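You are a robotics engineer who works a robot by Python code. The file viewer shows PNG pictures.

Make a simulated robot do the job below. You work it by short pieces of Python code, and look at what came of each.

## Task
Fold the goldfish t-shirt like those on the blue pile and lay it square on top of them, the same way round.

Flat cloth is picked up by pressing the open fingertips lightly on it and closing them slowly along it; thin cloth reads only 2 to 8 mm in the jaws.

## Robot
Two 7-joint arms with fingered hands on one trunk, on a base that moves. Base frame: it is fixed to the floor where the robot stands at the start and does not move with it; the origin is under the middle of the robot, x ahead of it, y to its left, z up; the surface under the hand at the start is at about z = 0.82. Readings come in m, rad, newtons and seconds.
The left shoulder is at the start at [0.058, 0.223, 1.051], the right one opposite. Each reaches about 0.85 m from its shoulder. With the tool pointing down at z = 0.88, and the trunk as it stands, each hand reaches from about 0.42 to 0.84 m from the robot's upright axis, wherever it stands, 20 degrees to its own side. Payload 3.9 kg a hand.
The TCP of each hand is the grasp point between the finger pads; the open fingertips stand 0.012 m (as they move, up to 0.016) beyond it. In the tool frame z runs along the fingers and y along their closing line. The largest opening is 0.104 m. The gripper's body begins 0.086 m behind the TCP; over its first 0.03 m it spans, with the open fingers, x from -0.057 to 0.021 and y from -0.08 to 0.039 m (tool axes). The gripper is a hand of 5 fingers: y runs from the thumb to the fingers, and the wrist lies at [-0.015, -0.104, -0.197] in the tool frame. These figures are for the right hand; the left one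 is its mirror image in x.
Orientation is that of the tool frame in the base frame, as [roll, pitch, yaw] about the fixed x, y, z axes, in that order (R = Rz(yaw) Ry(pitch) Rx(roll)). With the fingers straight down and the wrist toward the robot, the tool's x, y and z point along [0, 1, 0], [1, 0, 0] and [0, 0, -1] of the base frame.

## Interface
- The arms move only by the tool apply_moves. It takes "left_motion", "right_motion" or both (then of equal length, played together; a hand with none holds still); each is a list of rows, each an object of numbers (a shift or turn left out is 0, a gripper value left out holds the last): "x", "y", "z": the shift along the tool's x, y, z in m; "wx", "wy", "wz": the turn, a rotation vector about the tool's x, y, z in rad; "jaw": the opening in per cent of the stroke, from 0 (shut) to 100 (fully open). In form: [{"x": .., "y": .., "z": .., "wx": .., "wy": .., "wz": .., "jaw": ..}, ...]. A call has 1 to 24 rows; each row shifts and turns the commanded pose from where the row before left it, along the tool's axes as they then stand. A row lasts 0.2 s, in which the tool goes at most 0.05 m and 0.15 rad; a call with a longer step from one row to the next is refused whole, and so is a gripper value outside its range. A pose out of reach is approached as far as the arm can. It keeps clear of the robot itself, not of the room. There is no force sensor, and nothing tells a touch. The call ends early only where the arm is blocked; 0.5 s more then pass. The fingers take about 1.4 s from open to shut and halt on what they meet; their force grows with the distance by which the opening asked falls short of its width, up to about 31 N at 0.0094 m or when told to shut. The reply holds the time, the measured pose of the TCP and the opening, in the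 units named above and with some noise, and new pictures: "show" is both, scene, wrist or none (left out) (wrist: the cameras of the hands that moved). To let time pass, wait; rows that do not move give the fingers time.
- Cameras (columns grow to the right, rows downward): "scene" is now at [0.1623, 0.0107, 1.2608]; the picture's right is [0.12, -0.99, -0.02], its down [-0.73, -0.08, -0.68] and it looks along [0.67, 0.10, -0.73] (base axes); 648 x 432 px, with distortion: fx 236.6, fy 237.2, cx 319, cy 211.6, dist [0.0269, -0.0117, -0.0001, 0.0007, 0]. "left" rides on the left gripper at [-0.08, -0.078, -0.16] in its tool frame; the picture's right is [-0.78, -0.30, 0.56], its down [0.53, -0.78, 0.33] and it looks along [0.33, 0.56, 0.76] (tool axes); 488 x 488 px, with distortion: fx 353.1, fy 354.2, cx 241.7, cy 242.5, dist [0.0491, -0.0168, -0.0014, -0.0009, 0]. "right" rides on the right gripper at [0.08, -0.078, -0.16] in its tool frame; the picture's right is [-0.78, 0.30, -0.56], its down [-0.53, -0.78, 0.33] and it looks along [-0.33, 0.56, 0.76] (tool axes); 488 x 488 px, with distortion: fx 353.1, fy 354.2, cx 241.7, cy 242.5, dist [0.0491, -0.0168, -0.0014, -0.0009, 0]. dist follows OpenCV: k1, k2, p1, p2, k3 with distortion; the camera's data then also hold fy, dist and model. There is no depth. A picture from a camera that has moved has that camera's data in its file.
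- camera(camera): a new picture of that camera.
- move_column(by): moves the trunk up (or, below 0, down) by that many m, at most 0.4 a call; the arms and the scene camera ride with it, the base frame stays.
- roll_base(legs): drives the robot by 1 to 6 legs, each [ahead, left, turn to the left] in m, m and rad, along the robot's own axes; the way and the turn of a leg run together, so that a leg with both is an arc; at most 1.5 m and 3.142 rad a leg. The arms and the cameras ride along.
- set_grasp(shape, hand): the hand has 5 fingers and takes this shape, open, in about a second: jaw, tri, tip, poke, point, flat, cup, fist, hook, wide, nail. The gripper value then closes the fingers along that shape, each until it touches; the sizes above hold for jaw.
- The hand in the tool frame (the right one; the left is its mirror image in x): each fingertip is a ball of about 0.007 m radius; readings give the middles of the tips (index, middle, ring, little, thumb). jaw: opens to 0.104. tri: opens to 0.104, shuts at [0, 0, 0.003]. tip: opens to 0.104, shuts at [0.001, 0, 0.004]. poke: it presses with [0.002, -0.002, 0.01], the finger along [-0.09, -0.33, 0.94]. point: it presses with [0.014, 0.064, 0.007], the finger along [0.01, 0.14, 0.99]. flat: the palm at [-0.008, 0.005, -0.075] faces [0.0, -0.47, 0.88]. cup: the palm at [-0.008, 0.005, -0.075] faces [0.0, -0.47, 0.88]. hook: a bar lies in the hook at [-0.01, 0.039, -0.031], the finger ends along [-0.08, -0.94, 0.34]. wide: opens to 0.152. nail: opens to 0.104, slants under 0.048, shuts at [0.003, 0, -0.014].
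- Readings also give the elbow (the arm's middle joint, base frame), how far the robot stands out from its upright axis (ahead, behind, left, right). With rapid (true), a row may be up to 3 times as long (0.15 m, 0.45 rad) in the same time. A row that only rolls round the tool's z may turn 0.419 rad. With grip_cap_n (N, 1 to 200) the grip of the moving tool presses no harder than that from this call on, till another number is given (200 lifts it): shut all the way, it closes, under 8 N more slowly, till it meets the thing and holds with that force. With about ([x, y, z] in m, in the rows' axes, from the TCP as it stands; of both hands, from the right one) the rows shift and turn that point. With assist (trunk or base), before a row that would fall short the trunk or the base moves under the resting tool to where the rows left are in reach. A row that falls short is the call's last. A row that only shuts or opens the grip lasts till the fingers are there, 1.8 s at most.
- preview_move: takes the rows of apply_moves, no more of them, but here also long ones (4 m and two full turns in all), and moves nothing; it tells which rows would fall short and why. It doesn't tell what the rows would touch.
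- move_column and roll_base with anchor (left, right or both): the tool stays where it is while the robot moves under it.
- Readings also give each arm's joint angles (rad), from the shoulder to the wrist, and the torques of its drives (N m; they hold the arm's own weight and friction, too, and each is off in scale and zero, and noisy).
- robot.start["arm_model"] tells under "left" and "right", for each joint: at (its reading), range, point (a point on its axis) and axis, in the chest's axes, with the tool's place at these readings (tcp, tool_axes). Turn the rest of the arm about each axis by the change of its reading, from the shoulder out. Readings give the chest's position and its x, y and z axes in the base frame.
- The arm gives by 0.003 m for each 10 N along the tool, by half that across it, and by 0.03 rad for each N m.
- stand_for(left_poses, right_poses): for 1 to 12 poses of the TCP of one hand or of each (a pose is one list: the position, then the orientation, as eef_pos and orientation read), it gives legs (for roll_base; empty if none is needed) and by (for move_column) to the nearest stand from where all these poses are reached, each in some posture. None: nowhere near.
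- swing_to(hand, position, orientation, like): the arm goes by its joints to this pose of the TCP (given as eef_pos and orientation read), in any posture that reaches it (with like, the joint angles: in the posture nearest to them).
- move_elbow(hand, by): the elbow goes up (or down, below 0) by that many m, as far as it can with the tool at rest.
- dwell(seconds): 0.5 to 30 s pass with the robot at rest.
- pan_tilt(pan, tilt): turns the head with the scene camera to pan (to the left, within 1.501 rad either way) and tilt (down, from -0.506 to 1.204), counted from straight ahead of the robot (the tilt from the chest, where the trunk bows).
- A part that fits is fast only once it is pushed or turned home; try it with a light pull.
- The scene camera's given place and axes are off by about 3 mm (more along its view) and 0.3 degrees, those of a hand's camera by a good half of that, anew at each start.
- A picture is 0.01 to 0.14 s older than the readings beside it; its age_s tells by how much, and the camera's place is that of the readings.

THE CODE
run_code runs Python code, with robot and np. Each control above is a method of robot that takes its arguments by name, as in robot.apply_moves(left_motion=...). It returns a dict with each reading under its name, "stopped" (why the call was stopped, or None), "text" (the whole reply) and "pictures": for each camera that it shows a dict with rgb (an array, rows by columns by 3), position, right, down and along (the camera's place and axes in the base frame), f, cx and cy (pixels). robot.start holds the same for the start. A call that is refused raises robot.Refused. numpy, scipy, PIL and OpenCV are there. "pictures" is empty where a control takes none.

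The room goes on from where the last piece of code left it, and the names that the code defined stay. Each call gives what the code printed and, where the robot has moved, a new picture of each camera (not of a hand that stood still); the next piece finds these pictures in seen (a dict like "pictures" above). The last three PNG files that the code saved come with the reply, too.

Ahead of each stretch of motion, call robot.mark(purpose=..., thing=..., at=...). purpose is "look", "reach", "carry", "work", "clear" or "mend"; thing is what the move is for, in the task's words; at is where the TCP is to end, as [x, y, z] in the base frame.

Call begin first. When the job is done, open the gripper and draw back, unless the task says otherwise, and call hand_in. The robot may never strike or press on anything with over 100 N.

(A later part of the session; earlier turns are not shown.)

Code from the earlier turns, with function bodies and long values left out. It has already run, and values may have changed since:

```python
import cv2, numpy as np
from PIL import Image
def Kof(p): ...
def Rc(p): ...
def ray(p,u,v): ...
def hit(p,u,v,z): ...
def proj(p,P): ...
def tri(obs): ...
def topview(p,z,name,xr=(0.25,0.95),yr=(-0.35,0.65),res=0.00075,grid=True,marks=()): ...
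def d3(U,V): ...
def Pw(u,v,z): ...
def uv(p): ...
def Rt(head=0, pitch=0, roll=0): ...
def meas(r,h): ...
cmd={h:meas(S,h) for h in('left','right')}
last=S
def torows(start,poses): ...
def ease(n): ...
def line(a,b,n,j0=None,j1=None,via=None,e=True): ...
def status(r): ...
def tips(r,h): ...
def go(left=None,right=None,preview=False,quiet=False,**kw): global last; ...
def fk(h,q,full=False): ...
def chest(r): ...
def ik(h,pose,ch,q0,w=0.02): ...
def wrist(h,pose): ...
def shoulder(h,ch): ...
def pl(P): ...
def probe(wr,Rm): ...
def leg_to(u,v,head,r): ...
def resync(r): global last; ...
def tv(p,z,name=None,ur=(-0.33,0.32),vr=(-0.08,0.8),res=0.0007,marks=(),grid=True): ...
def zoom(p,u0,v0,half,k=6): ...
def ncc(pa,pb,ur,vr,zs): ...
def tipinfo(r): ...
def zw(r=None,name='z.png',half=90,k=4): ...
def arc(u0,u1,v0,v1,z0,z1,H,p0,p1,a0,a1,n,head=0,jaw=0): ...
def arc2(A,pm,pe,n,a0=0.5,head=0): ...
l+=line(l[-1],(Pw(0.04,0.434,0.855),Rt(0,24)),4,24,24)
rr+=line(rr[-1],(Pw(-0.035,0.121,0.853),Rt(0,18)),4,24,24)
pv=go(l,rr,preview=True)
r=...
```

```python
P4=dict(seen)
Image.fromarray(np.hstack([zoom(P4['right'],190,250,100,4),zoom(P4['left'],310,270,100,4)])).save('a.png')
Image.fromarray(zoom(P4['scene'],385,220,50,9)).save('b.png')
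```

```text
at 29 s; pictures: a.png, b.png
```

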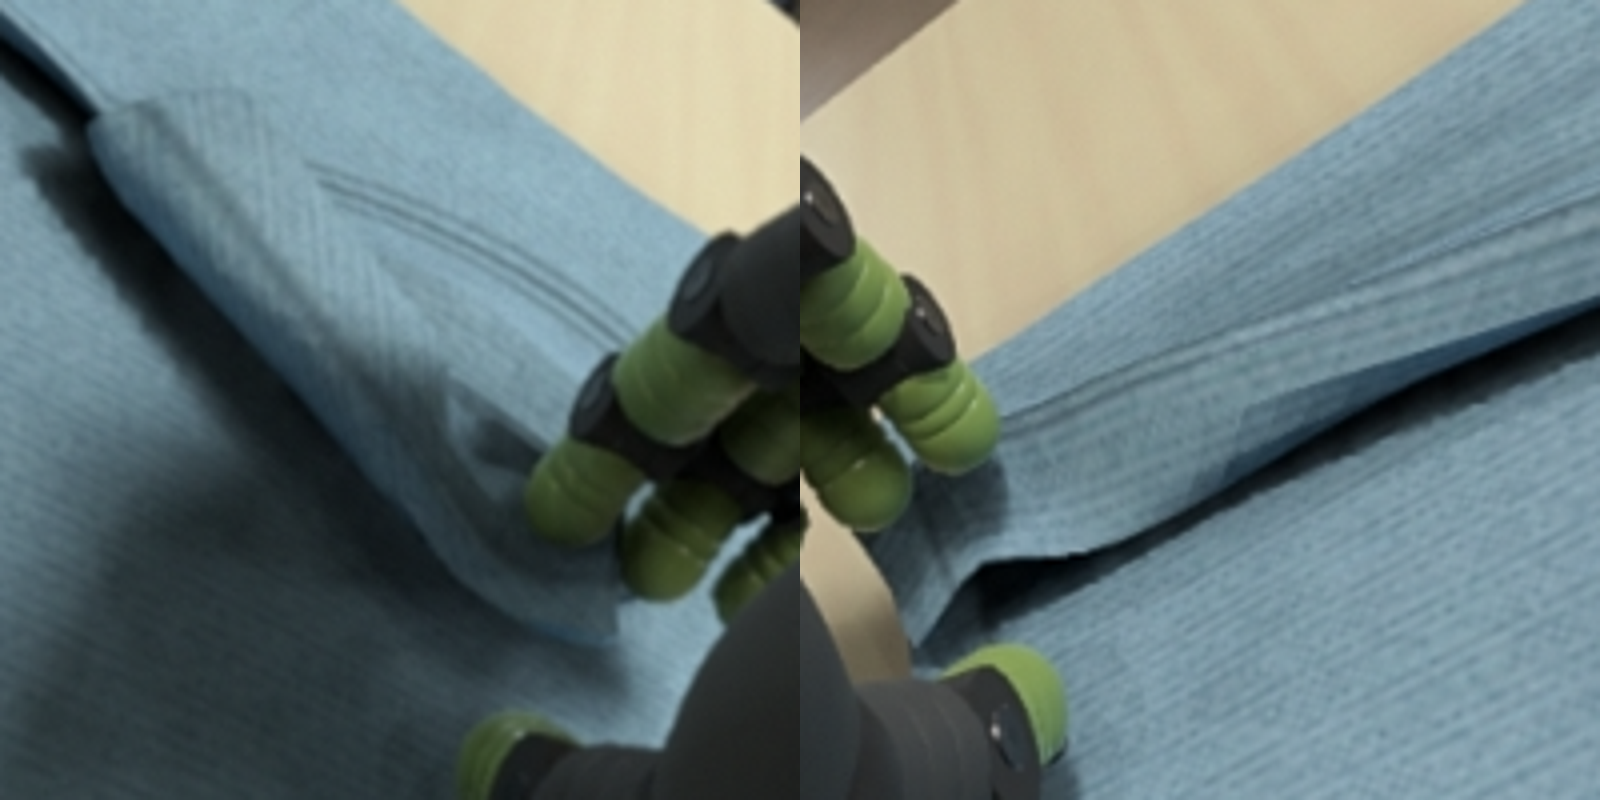

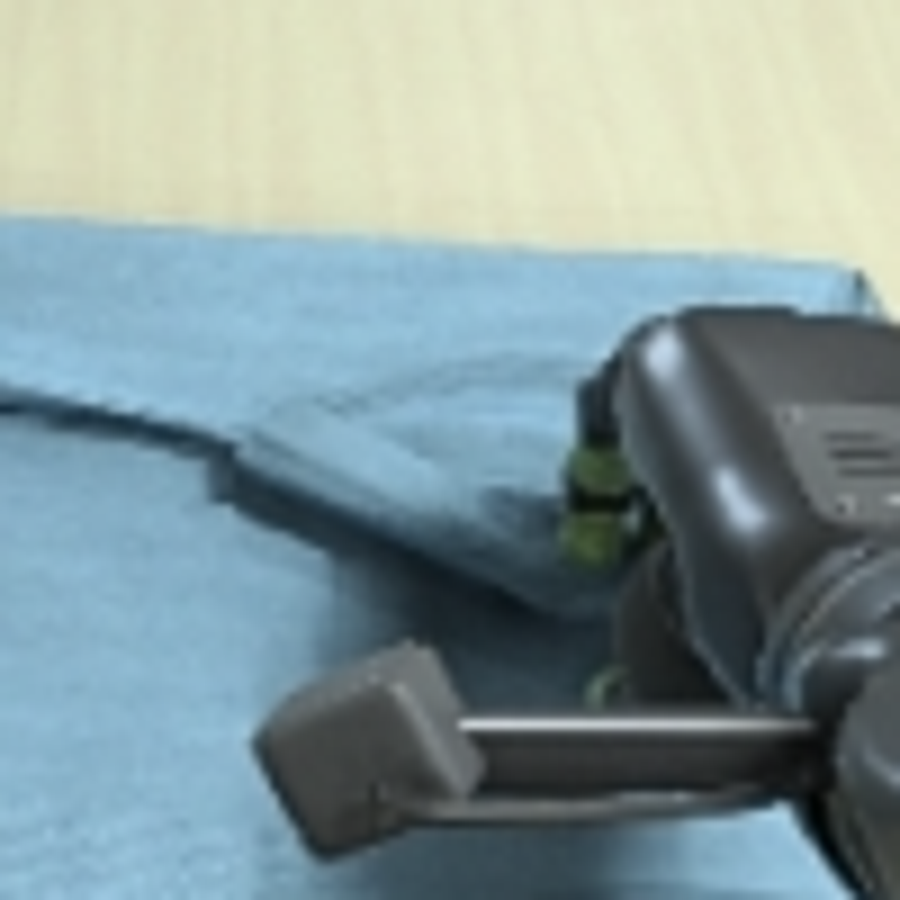

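```python
def zr(x,y): return (90+(x+.5)/4-.5,150+(y+.5)/4-.5)
def zs_(x,y): return (335+(x+.5)/9-.5,170+(y+.5)/9-.5)
for nm,a,b in (('corner',(250,95),(320,403)),('curl left',(90,122),(236,442)),('tip bend',(460,585),(545,605)),('seam start',(315,170),(345,400))):
    X,e=tri([(P4['right'],*zr(*a)),(P4['scene'],*zs_(*b))]); print(nm,np.round(uv(X),4),e)
ims=[]
for z in (0.835,0.845):
    ims.append(np.hstack([tv(P4[c],z,None,(-0.06,0.14),(0.05,0.28),0.0004,marks=tips(r,'right')) for c in('right','scene')]))
Image.fromarray(np.vstack(ims)).save('a.png')
```

```text
corner [0.0229 0.1894 0.8567] [array([5.2, 1.4]), array([-1.3,  0.4])]
curl left [0.0309 0.2069 0.8299] [array([4. , 0.1]), array([-0.9,  0.5])]
tip bend [-0.0136  0.1277  0.829 ] [array([-0.2, -1.4]), array([0.2, 0.3])]
seam start [0.0491 0.1756 0.8321] [array([-0.4, -0.2]), array([ 0.1, -0. ])]
at 29 s; pictures: a.png
```

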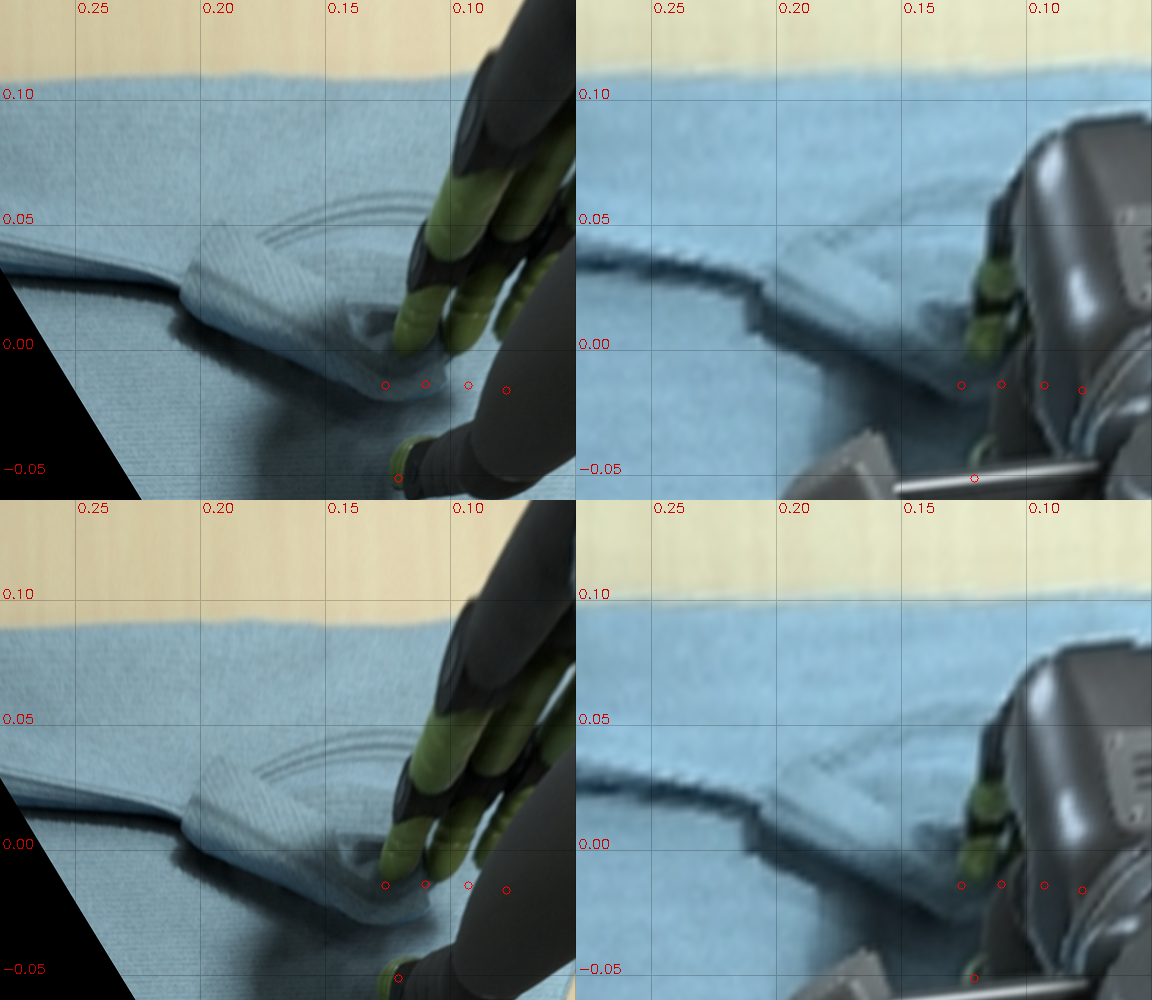

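```python
robot.mark(purpose='work',thing='goldfish t-shirt, smooth the far cuff',at=[float(x) for x in Pw(-0.04,0.213,0.848)])
Rs=Rt(-25,0)
rr=line(cmd['right'],(Pw(0.019,0.184,0.8465),Rs),8,24,50,via=Pw(0.015,0.16,0.915))
rr+=line(rr[-1],(Pw(-0.038,0.213,0.8465),Rs),7,50,50)
l=line(cmd['left'],(Pw(-0.05,0.436,0.90),Rt()),15,24,36,via=Pw(0.02,0.435,0.90))
pv=go(l,rr,preview=True)
print([np.round(uv(p[0]),3).tolist() for p in rr[:8]])
if 'every row' in pv['text']:
    r=go(l,rr,show='both'); tipinfo(r)
    tv(r['pictures']['scene'],0.828,'tv.png',vr=(-0.08,0.55),res=0.0006);
```

```text
every row is in reach
left fingertips at the last pose, as now bent (base frame): [[0.541, 0.193, 0.895], [0.537, 0.21, 0.895], [0.536, 0.225, 0.899], [0.536, 0.242, 0.911], [0.499, 0.193, 0.896]]
right fingertips at the last pose, as now bent (base frame): [[0.586, -0.023, 0.843], [0.581, -0.039, 0.843], [0.578, -0.055, 0.847], [0.575, -0.071, 0.859], [0.547, -0.017, 0.844]]
[[-0.027, 0.127, 0.862], [-0.017, 0.136, 0.872], [-0.006, 0.146, 0.88], [0.003, 0.156, 0.882], [0.011, 0.166, 0.878], [0.016, 0.174, 0.869], [0.018, 0.18, 0.857], [0.019, 0.184, 0.846]]
left uvz [-0.0504  0.436   0.8997] err mm [-0.4  0.  -0.3] rot [0.1 0.  0.1] w 0.0356 q [1.616, 0.995, -1.257, 2.262, 1.042, -1.557, 1.204] tq [11.0, 1.28, 6.0, -0.33, -0.66, 0.35, 0.08]
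right uvz [-0.039   0.214   0.8472] err mm [-1.   1.   0.7] rot [ 0.2 -0.   0.4] w 0.0509 q [2.121, 0.216, -1.983, 1.943, -1.89, 1.482, -0.963] tq [10.21, -0.02, 4.74, -1.78, -0.47, 0.4, 0.04]
t 32.8 stopped None
left [[-0.0245, 0.4302, 0.8957], [-0.0251, 0.4469, 0.8953], [-0.0247, 0.4637, 0.8994], [-0.0773, 0.4357, 0.8965]] tool z [0.004, 0.0044, 0.0003, -0.0121, 0.0032]
right [[-0.0068, 0.2053, 0.8424], [-0.0133, 0.1901, 0.8431], [-0.0202, 0.1756, 0.8466], [-0.07, 0.228, 0.8445]] tool z [0.0048, 0.004, 0.0005, -0.0123, 0.0027]
at 33 s; pictures: scene, right, left, tv.png
```

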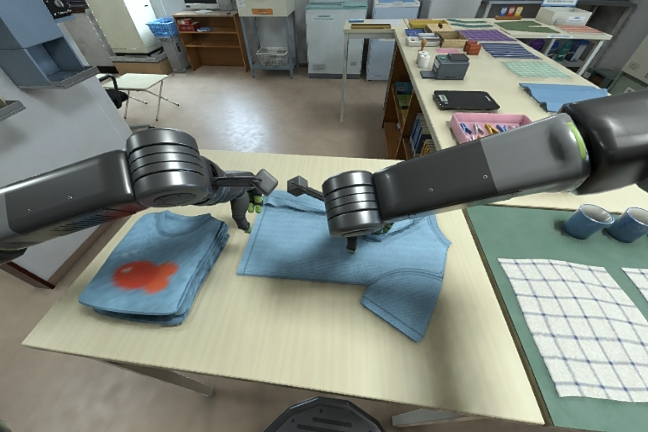

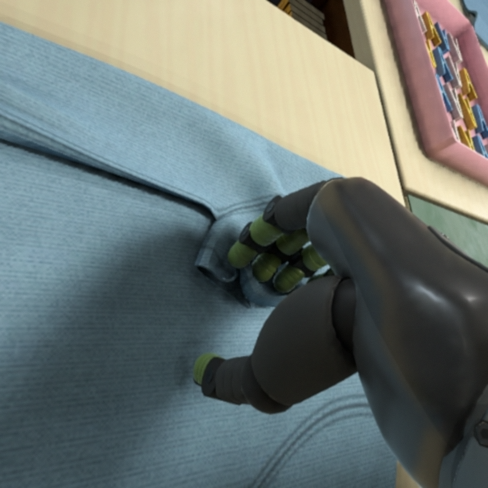

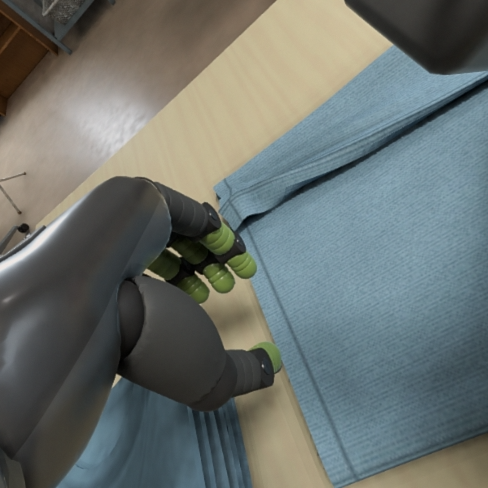

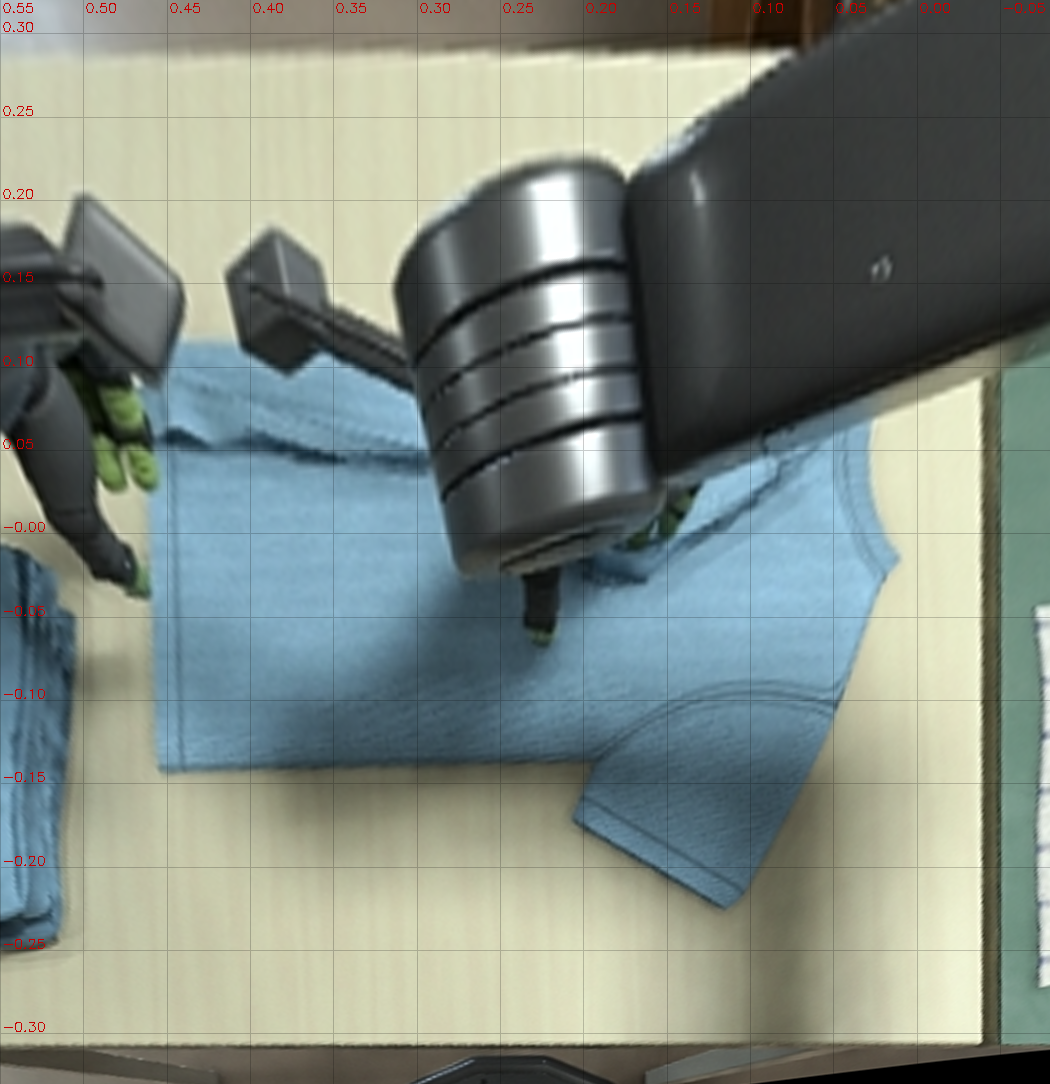

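```python
P5=dict(seen)
Image.fromarray(zoom(P5['right'],250,240,110,5)).save('a.png')
tv(P5['right'],0.832,'b.png',(-0.1,0.16),(0.0,0.35),0.0004,marks=tips(r,'right'));
```

```text
at 33 s; pictures: a.png, b.png
```

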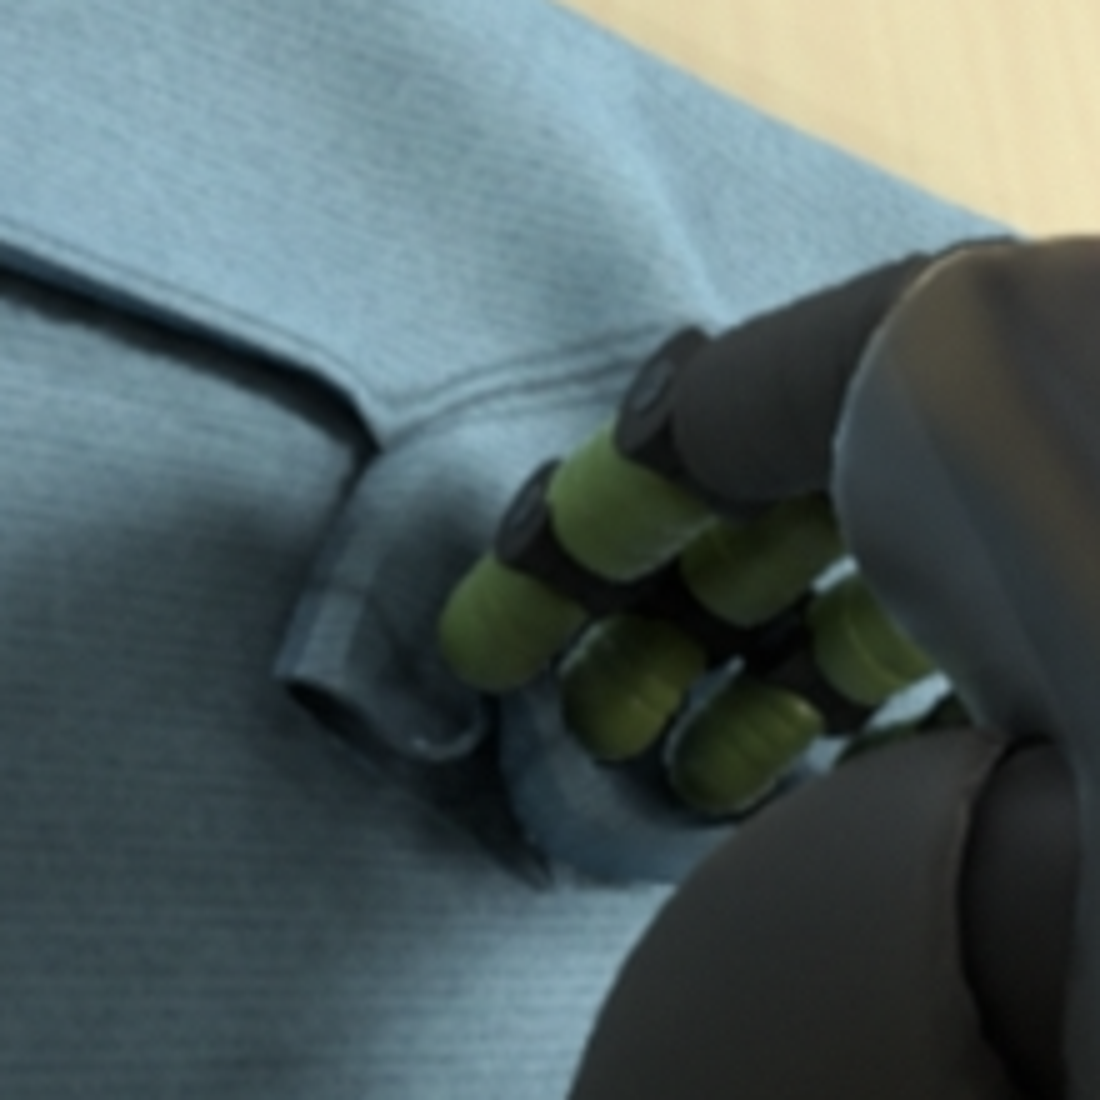

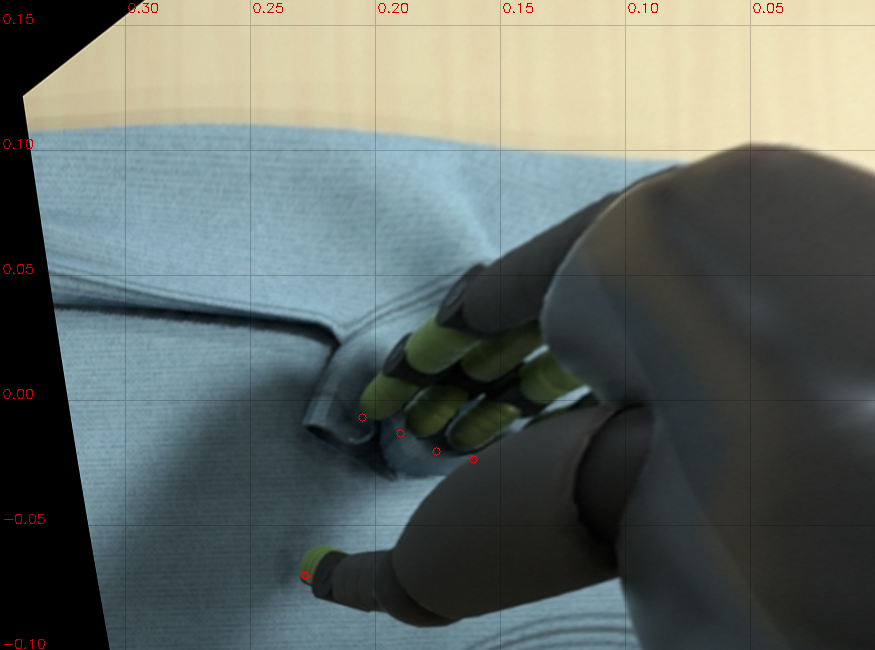

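```python
robot.mark(purpose='clear',thing='goldfish t-shirt, far sleeve',at=[float(x) for x in Pw(-0.039,0.214,1.02)])
r=robot.move_column(by=0.18); print(r['text']); resync(r)
ch=chest(r); print([np.round(uv(shoulder(h,ch)),3) for h in('left','right')])
def cam(c): return robot.camera(camera=c)['pictures'][c]
tv(cam('scene'),0.83,'tv.png',vr=(-0.08,0.55),res=0.0006)
tv(cam('right'),0.832,'b.png',(-0.1,0.16),(0.0,0.35),0.0004);
```

```text
time_s: 35.6
left_eef_pos: [0.5209, 0.1964, 1.0774]
left_orientation: [3.135, -0.002, 1.72]
left_grip_width: 0.0359
left_shape: jaw
left_fingertips: [[-0.0059, 0.0259, 0.004], [0.0108, 0.0253, 0.0044], [0.0276, 0.0258, 0.0003], [0.0426, 0.0286, -0.0121], [-0.0003, -0.0269, 0.0032]]
left_joint angles: [1.117, 0.824, -0.883, 2.1, 0.869, -1.681, 0.976]
left_joint torques: [12.64, 2.92, 5.85, 1.87, -0.58, 0.33, 0.14]
left_elbow: [0.2447, 0.4108, 1.1451]
right_eef_pos: [0.566, -0.0221, 1.0252]
right_orientation: [3.139, -0.003, 1.281]
right_grip_width: 0.0509
right_shape: jaw
right_fingertips: [[0.0055, 0.0329, 0.0048], [-0.011, 0.0333, 0.004], [-0.0271, 0.0331, 0.0005], [-0.042, 0.036, -0.0123], [-0.0002, -0.034, 0.0027]]
right_joint angles: [1.833, 0.232, -1.922, 1.778, -1.986, 1.501, -1.105]
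right_joint torques: [11.75, -0.26, 5.31, -1.57, -0.52, 0.44, 0.12]
right_elbow: [0.451, -0.2944, 1.3162]
trunk travel left (down, up): [-0.355, 0.036]
robot x, y, heading: [0.0898, -0.07, 0.152]
stands out: [0.537, 0.329, 0.53, 0.342]
chest position: [0.0624, -0.0716, 1.2424]
chest axes: [[0.9887, 0.15, -0.0074], [-0.15, 0.9887, -0.001], [0.0072, 0.0021, 1.0]]
head pan, tilt: [0.124, 0.654]
[array([-0.504,  0.462,  1.242]), array([-0.504,  0.016,  1.242])]
at 36 s; pictures: scene, right, left, tv.png, b.png
```

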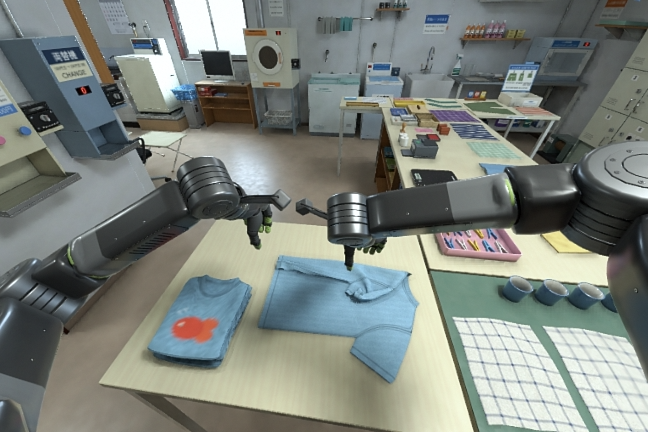

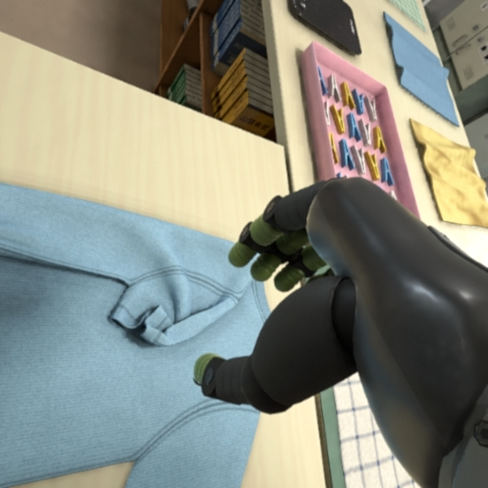

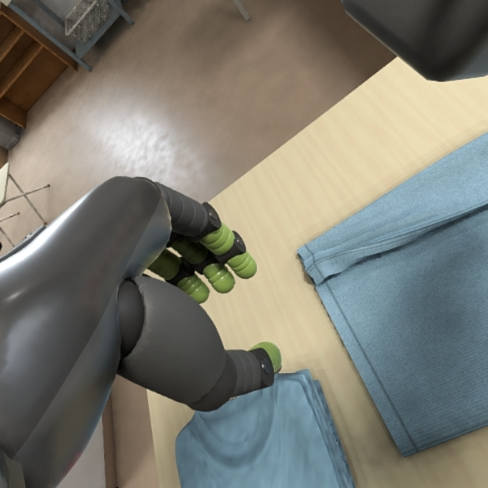

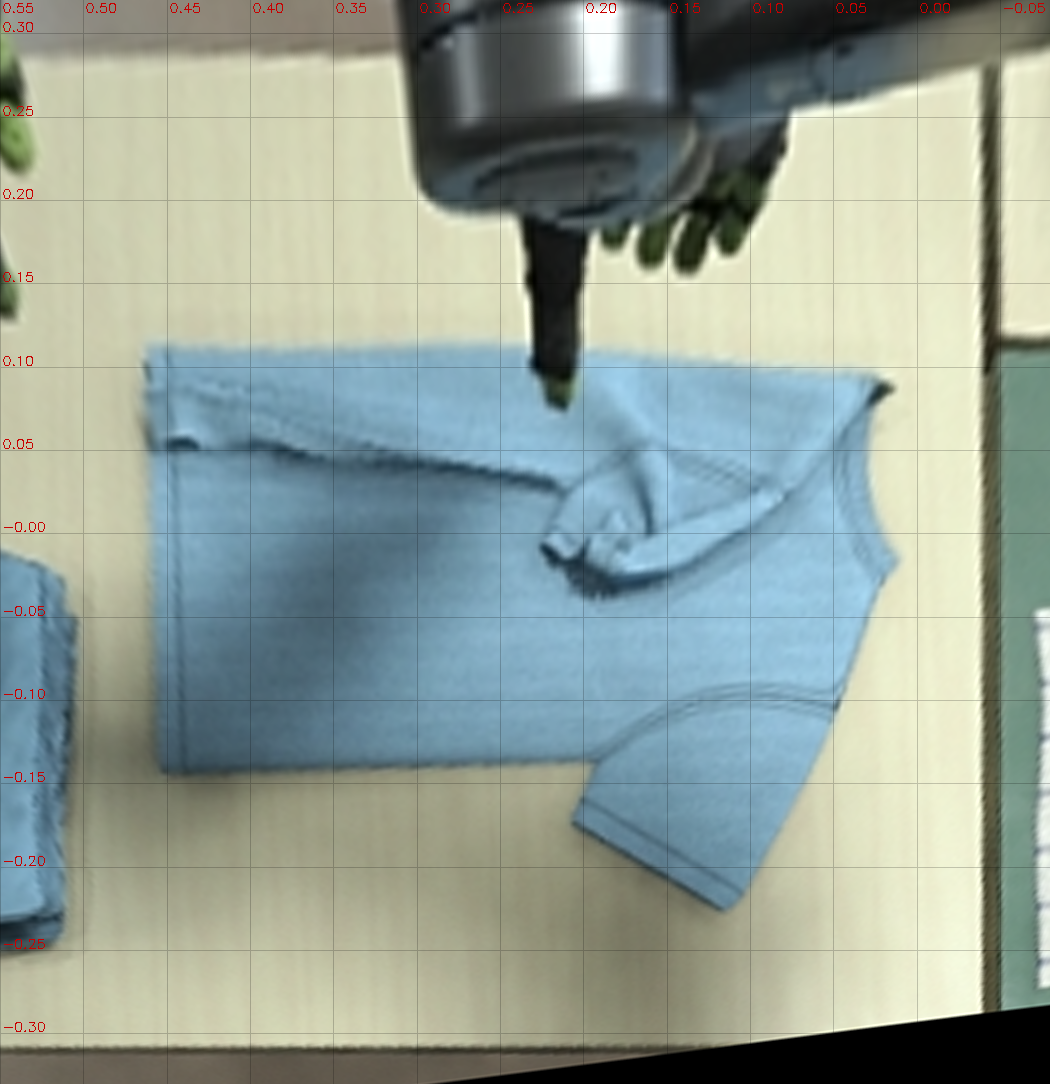

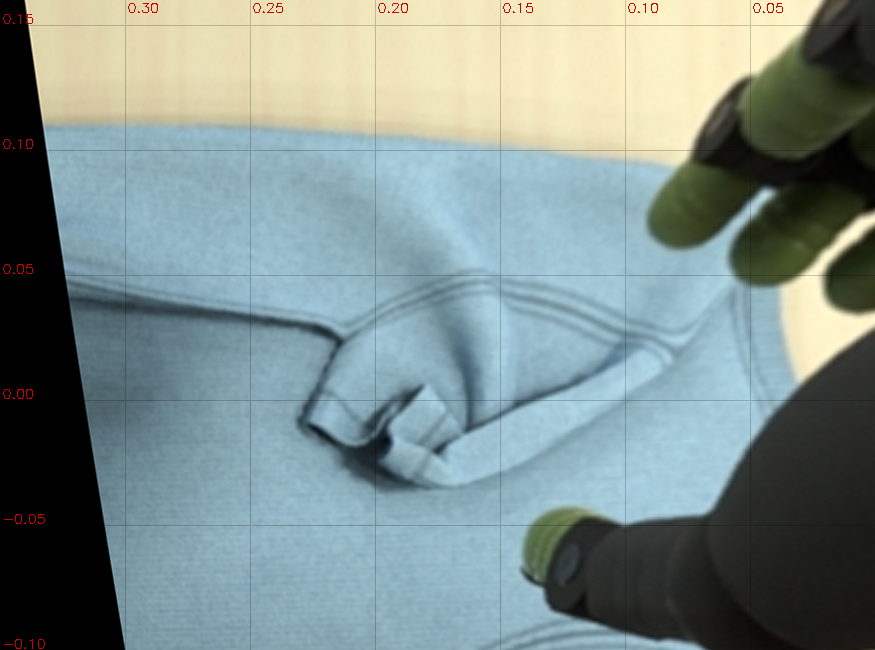

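```python
P6=dict(seen)
def avgcam(c,n=6):
    ps=[cam(c) for _ in range(n)]; p=dict(ps[0]); p['rgb']=np.mean([q['rgb'].astype(float) for q in ps],0).astype(np.uint8)
    for k in('position','right','down','along'): p[k]=np.mean([q[k] for q in ps],0)
    return p
pr=avgcam('right'); ps=avgcam('scene')
Image.fromarray(zoom(pr,175,300,75,8)).save('a.png')
Image.fromarray(zoom(ps,375,287,45,12)).save('b.png')
```

```text
at 36 s; pictures: a.png, b.png
```

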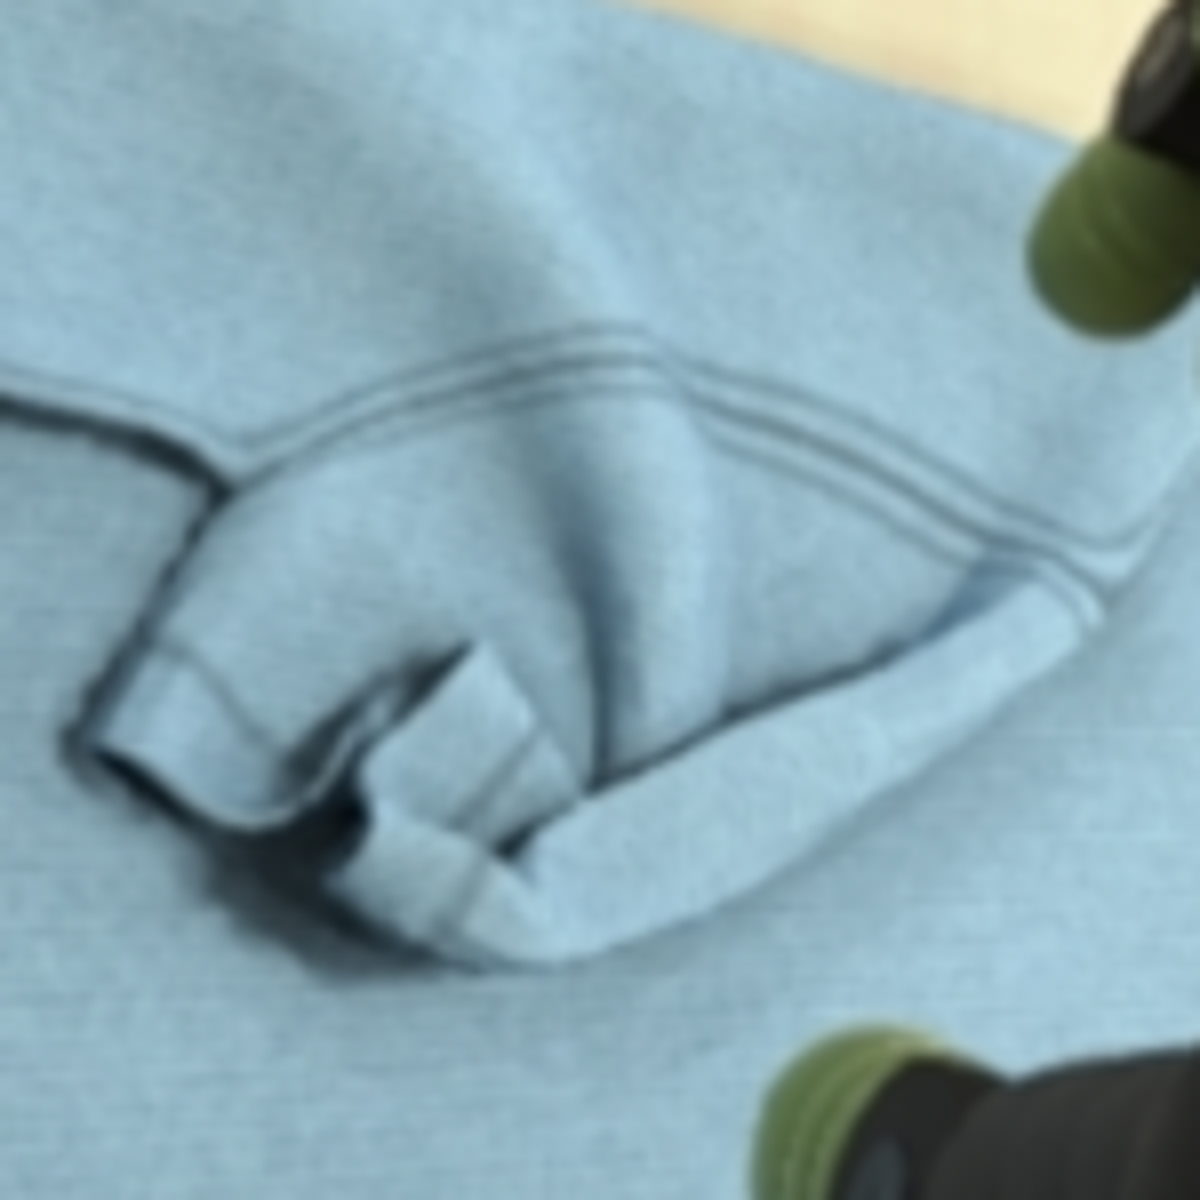

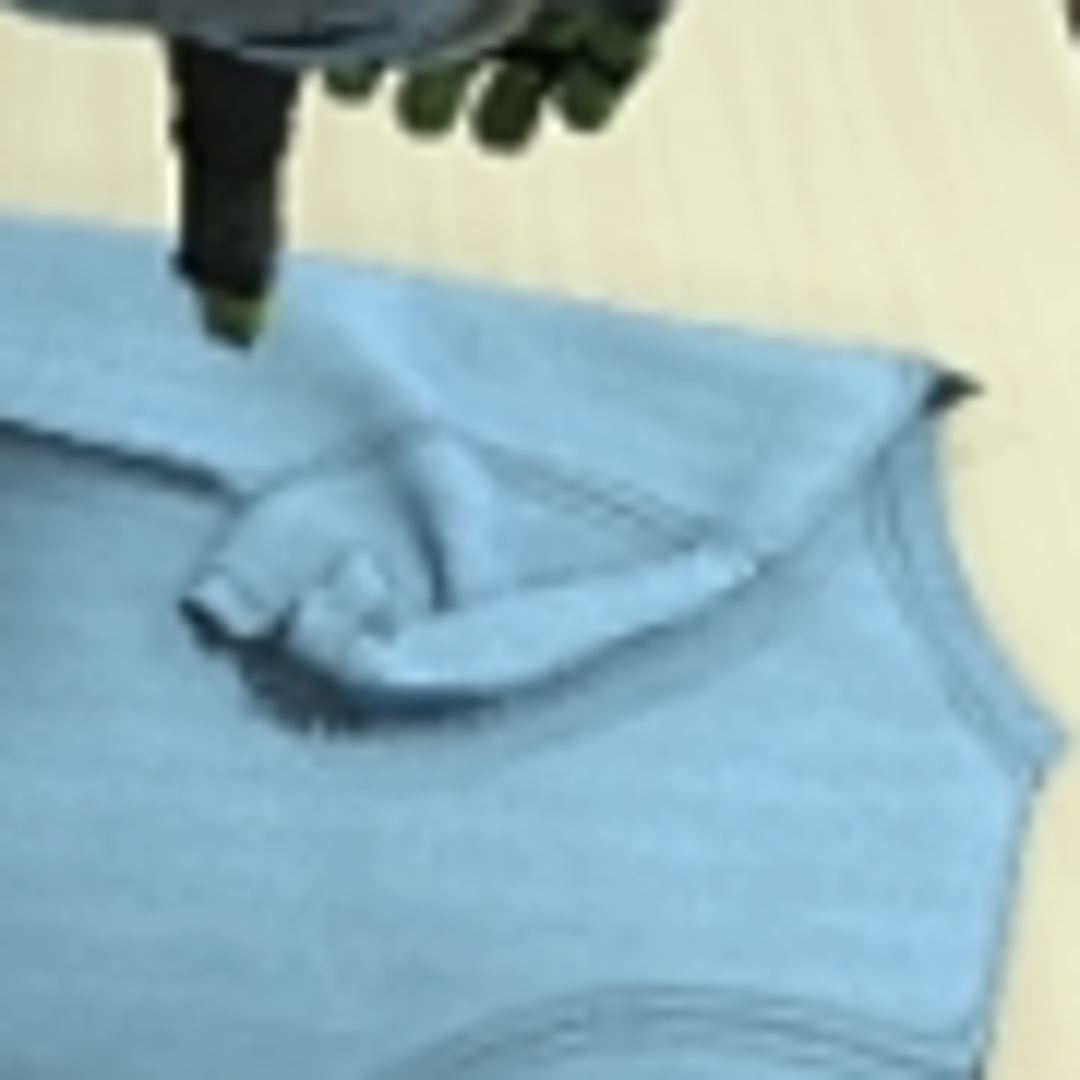

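```python
def za(x,y): return (100+(x+.5)/8-.5,225+(y+.5)/8-.5)
def zb(x,y): return (330+(x+.5)/12-.5,242+(y+.5)/12-.5)
for nm,a,b in (('ridge inner',(598,788),(440,607)),('hem notch',(505,855),(380,635)),('point',(475,645),(365,550)),('low corner',(95,740),(190,598)),('armpit',(230,490),(250,497)),('ridge knee',(540,950),(380,683)),('shoulder',(1100,600),(762,565))):
    X,e=tri([(pr,*za(*a)),(ps,*zb(*b))]); print(nm,np.round(uv(X),4),e, np.round(uv(hit(pr,*za(*a),0.84)),4))
Rp=[(Pw(-0.021,0.162,0.87),Rt(25,0),30),(Pw(-0.021,0.162,0.841),Rt(25,0),30),(Pw(0.09,0.11,0.97),Rt(40,10),0),(Pw(0.15,0.105,0.94),Rt(45,10),0),(Pw(-0.008,0.107,0.846),Rt(55,30),0)]
go(None,Rp,preview=True)
print([np.round(np.linalg.norm(wrist('right',P)-shoulder('right',ch)),3) for P in Rp])
```

```text
ridge inner [-0.0127  0.1655  0.845 ] [array([ 2.8, -1.6]), array([-0.9,  0.6])] [-0.0135  0.1663  0.84  ]
hem notch [-0.0221  0.1794  0.8461] [array([ 1.7, -1. ]), array([-0.5,  0.3])] [-0.0221  0.1787  0.84  ]
point [0.0047 0.1821 0.8414] [array([ 1.6, -0.9]), array([-0.5,  0.3])] [0.004  0.1833 0.84  ]
low corner [-0.0072  0.2252  0.8306] [array([ 1.9, -0.8]), array([-0.6,  0.3])] [-0.0098  0.2293  0.84  ]
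armpit [0.0254 0.2106 0.8295] [array([ 1.8, -0.8]), array([-0.5,  0.3])] [0.0215 0.2155 0.84  ]
ridge knee [-0.0349  0.1778  0.8483] [array([-0.5,  0.3]), array([ 0.2, -0.1])] [-0.0336  0.1738  0.84  ]
shoulder [0.0191 0.0807 0.8333] [array([ 0.9, -0.7]), array([-0.3,  0.3])] [0.0164 0.0866 0.84  ]
right hand would fall short: row 4, 5 (row 4: joint 7 at its end (1 is at the shoulder); short by 0.068 m and 0.087 rad; another posture of the arm reaches the last pose; with assist the robot looks for a place from which the rows are in reach)
right fingertips at the last pose, as now bent (base frame): [[0.619, -0.094, 0.861], [0.634, -0.102, 0.861], [0.647, -0.111, 0.864], [0.659, -0.121, 0.875], [0.598, -0.15, 0.828]]
[np.float64(0.441), np.float64(0.453), np.float64(0.508), np.float64(0.582), np.float64(0.492)]
at 36 s; pictures: scene
```

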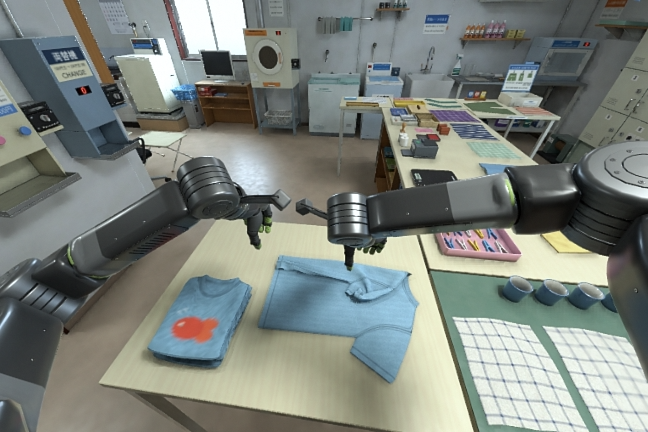

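```python
def flip(q):
    q=np.array(q,float); q[4]+=np.pi*(1 if q[4]<0 else -1); q[5]*=-1; q[6]+=np.pi*(1 if q[6]<0 else -1); return q
qn=np.array(last['right_joint angles']); print(fk('right',qn)[0],fk('right',flip(qn))[0])
H=(Pw(-0.024,0.16,0.92),Rt(25,0))
q0=np.array([1.2,0.6,-1.2,1.8,1.0,-1.2,1.0])
q,e1,e2,el=ik('right',H,ch,q0); print(np.round(q,2),e1,e2,np.round(uv(el),3)); qH=q
for P in Rp:
    q,e1,e2,el=ik('right',P,ch,q); print(np.round(q,2),round(e1,4),round(e2,4),np.round(uv(el),3))
for t in np.linspace(0,1,9):
    p,Q=fk('right',qn*(1-t)+qH*t); print(np.round(uv(ch[0]+ch[1]@p),3))
```

```text
[ 0.50489073 -0.02671021 -0.21149193] [ 0.50495362 -0.02671038 -0.21145835]
[ 1.11  0.64 -1.37  1.82  0.74 -1.09  0.81] 3.5914581349975827e-06 3.7362584839094e-05 [-0.256 -0.164  1.124]
[ 1.04  0.61 -1.41  1.73  0.66 -1.    0.82] 0.0 0.0 [-0.262 -0.155  1.102]
[ 0.99  0.59 -1.42  1.67  0.61 -0.94  0.82] 0.0 0.0 [-0.266 -0.15   1.089]
[ 1.15  0.65 -1.19  1.4   1.24 -0.8  -0.02] 0.0 0.0003 [-0.252 -0.166  1.137]
[ 1.15  0.43 -1.08  0.93  1.47 -0.82 -0.53] 0.0 0.0002 [-0.222 -0.105  1.126]
[ 0.46  0.69 -0.74  1.48  1.78 -0.54 -1.1 ] 0.0 0.0003 [-0.375 -0.182  1.015]
[-0.039  0.213  1.027]
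[-0.111  0.293  1.   ]
[-0.154  0.366  1.036]
[-0.14   0.407  1.099]
[-0.079  0.404  1.144]
[-0.004  0.36   1.139]
[0.044 0.291 1.082]
[0.038 0.22  0.997]
[-0.024  0.16   0.92 ]
at 36 s; pictures: none, as the robot has not moved
```

```python
robot.mark(purpose='mend',thing='goldfish t-shirt, bunched far sleeve',at=[float(x) for x in Pw(-0.022,0.162,0.841)])
try:
    r=robot.swing_to(hand='right',position=pl(H)[:3],orientation=pl(H)[3:],like=[float(x) for x in qH]); print(r['text']); last=r; cmd['right']=H; cmd['left']=meas(r,'left'); status(r)
    go(None,Rp,preview=True)
except robot.Refused as e: print('refused',e)
```

```text
time_s: 39.6
left_eef_pos: [0.5206, 0.1963, 1.0798]
left_orientation: [3.135, -0.002, 1.722]
left_grip_width: 0.0359
left_shape: jaw
left_fingertips: [[-0.0059, 0.0259, 0.004], [0.0108, 0.0253, 0.0044], [0.0276, 0.0258, 0.0003], [0.0426, 0.0286, -0.0121], [-0.0003, -0.0269, 0.0032]]
left_joint angles: [1.121, 0.826, -0.881, 2.1, 0.873, -1.682, 0.974]
left_joint torques: [11.9, 1.97, 5.66, 1.49, -0.64, 0.38, 0.11]
left_elbow: [0.2458, 0.4122, 1.1494]
right_eef_pos: [0.5865, -0.0727, 0.9193]
right_orientation: [3.14, -0.003, 2.157]
right_grip_width: 0.0511
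right_shape: jaw
right_fingertips: [[0.0055, 0.0329, 0.0048], [-0.011, 0.0333, 0.004], [-0.0271, 0.0331, 0.0005], [-0.042, 0.036, -0.0123], [-0.0002, -0.034, 0.0027]]
right_joint angles: [1.072, 0.639, -1.312, 1.827, 0.733, -1.127, 0.782]
right_joint torques: [10.34, 0.61, 5.94, 2.8, -0.35, 0.64, 0.08]
right_elbow: [0.4025, -0.4297, 1.1141]
trunk travel left (down, up): [-0.355, 0.036]
robot x, y, heading: [0.0898, -0.07, 0.152]
stands out: [0.562, 0.331, 0.53, 0.473]
chest position: [0.0631, -0.0724, 1.2406]
chest axes: [[0.9887, 0.15, -0.0075], [-0.15, 0.9887, -0.0004], [0.0073, 0.0015, 1.0]]
head pan, tilt: [0.124, 0.654]
left uvz [-0.0494  0.4364  1.0798] err mm [0. 0. 0.] rot [0. 0. 0.] w 0.0359 q [1.121, 0.826, -0.881, 2.1, 0.873, -1.682, 0.974] tq [11.9, 1.97, 5.66, 1.49, -0.64, 0.38, 0.11]
right uvz [-0.024   0.1606  0.9193] err mm [-0.   0.6 -0.7] rot [0.2 0.  0.1] w 0.0511 q [1.072, 0.639, -1.312, 1.827, 0.733, -1.127, 0.782] tq [10.34, 0.61, 5.94, 2.8, -0.35, 0.64, 0.08]
t 39.6 stopped None
every row is in reach
right fingertips at the last pose, as now bent (base frame): [[0.619, -0.093, 0.859], [0.634, -0.101, 0.859], [0.647, -0.11, 0.862], [0.659, -0.12, 0.874], [0.598, -0.148, 0.826]]
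at 40 s; pictures: scene, right
```

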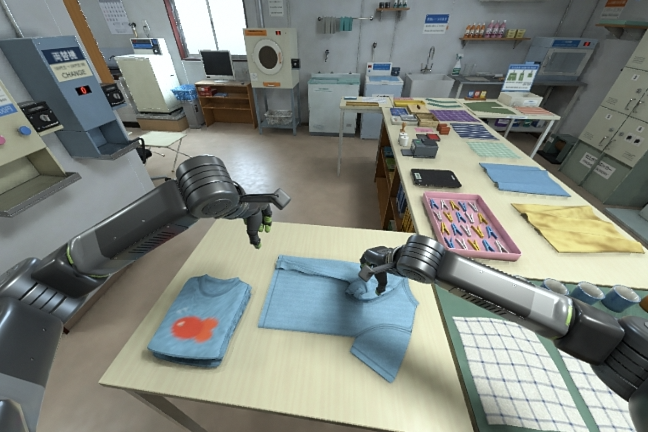

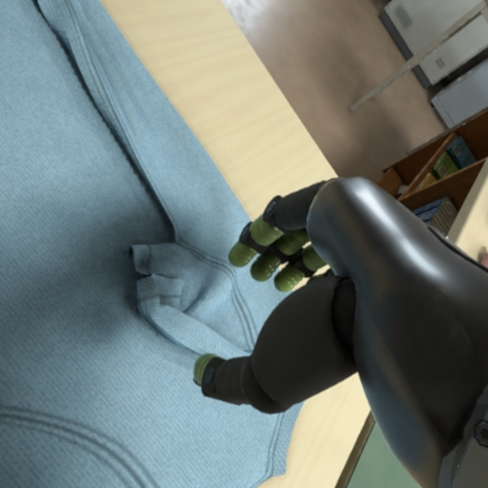

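```python
P7=dict(seen)
a=tv(P7['right'],0.843,None,(-0.07,0.07),(0.07,0.25),0.00025,marks=tips(r,'right')); b=tv(pr,0.843,None,(-0.07,0.07),(0.07,0.25),0.00025)
Image.fromarray(np.hstack([a,b])).save('a.png')
Image.fromarray(zoom(P7['right'],180,295,70,7)).save('b.png')
```

```text
at 40 s; pictures: a.png, b.png
```

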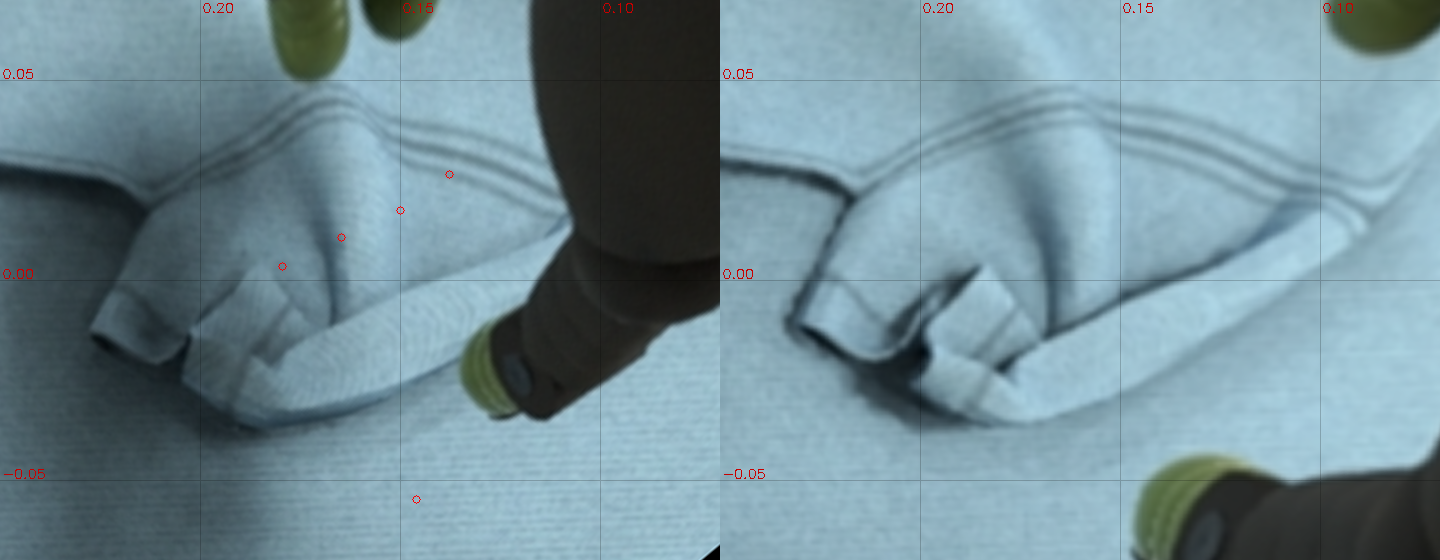

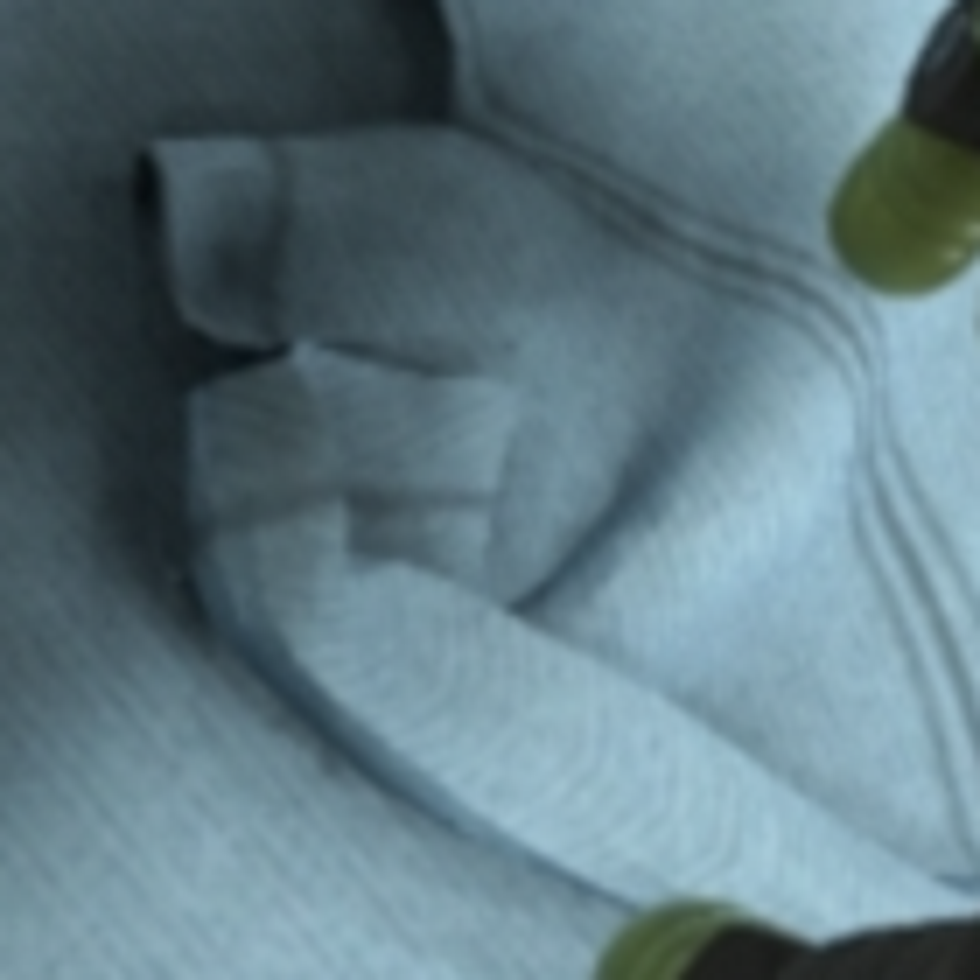

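```python
G=(Pw(-0.022,0.158,0.841),Rt(22,0))
rr=line(cmd['right'],G,6,50,32)
rr+=line(G,G,6,32,0,e=False); rr.append(rr[-1])
r=go(None,rr,show='both'); tipinfo(r)
Image.fromarray(zoom(r['pictures']['right'],220,300,100,5)).save('a.png')
```

```text
left uvz [-0.0494  0.4364  1.0799] err mm [0.  0.  0.1] rot [0. 0. 0.] w 0.0359 q [1.117, 0.826, -0.883, 2.1, 0.869, -1.681, 0.976] tq [12.35, 2.85, 5.75, 1.27, -0.62, 0.36, 0.08]
right uvz [-0.0213  0.1574  0.8406] err mm [ 0.7 -0.6 -0.4] rot [ 0.1  0.1 -0. ] w 0.0057 q [0.944, 0.595, -1.363, 1.693, 0.569, -0.998, 0.848] tq [10.22, 0.31, 5.25, 3.33, -0.37, 0.5, 0.06]
t 43.3 stopped None
left [[-0.0235, 0.4306, 1.0761], [-0.0241, 0.4473, 1.0757], [-0.0237, 0.4641, 1.0798], [-0.0763, 0.436, 1.0765]] tool z [0.004, 0.0044, 0.0003, -0.0121, 0.0032]
right [[-0.0127, 0.1677, 0.8368], [-0.0112, 0.1497, 0.839], [-0.0062, 0.1338, 0.8395], [-0.0213, 0.1581, 0.8414]] tool z [0.0038, 0.0016, 0.001, -0.0116, -0.0008]
at 43 s; pictures: scene, right, a.png
```

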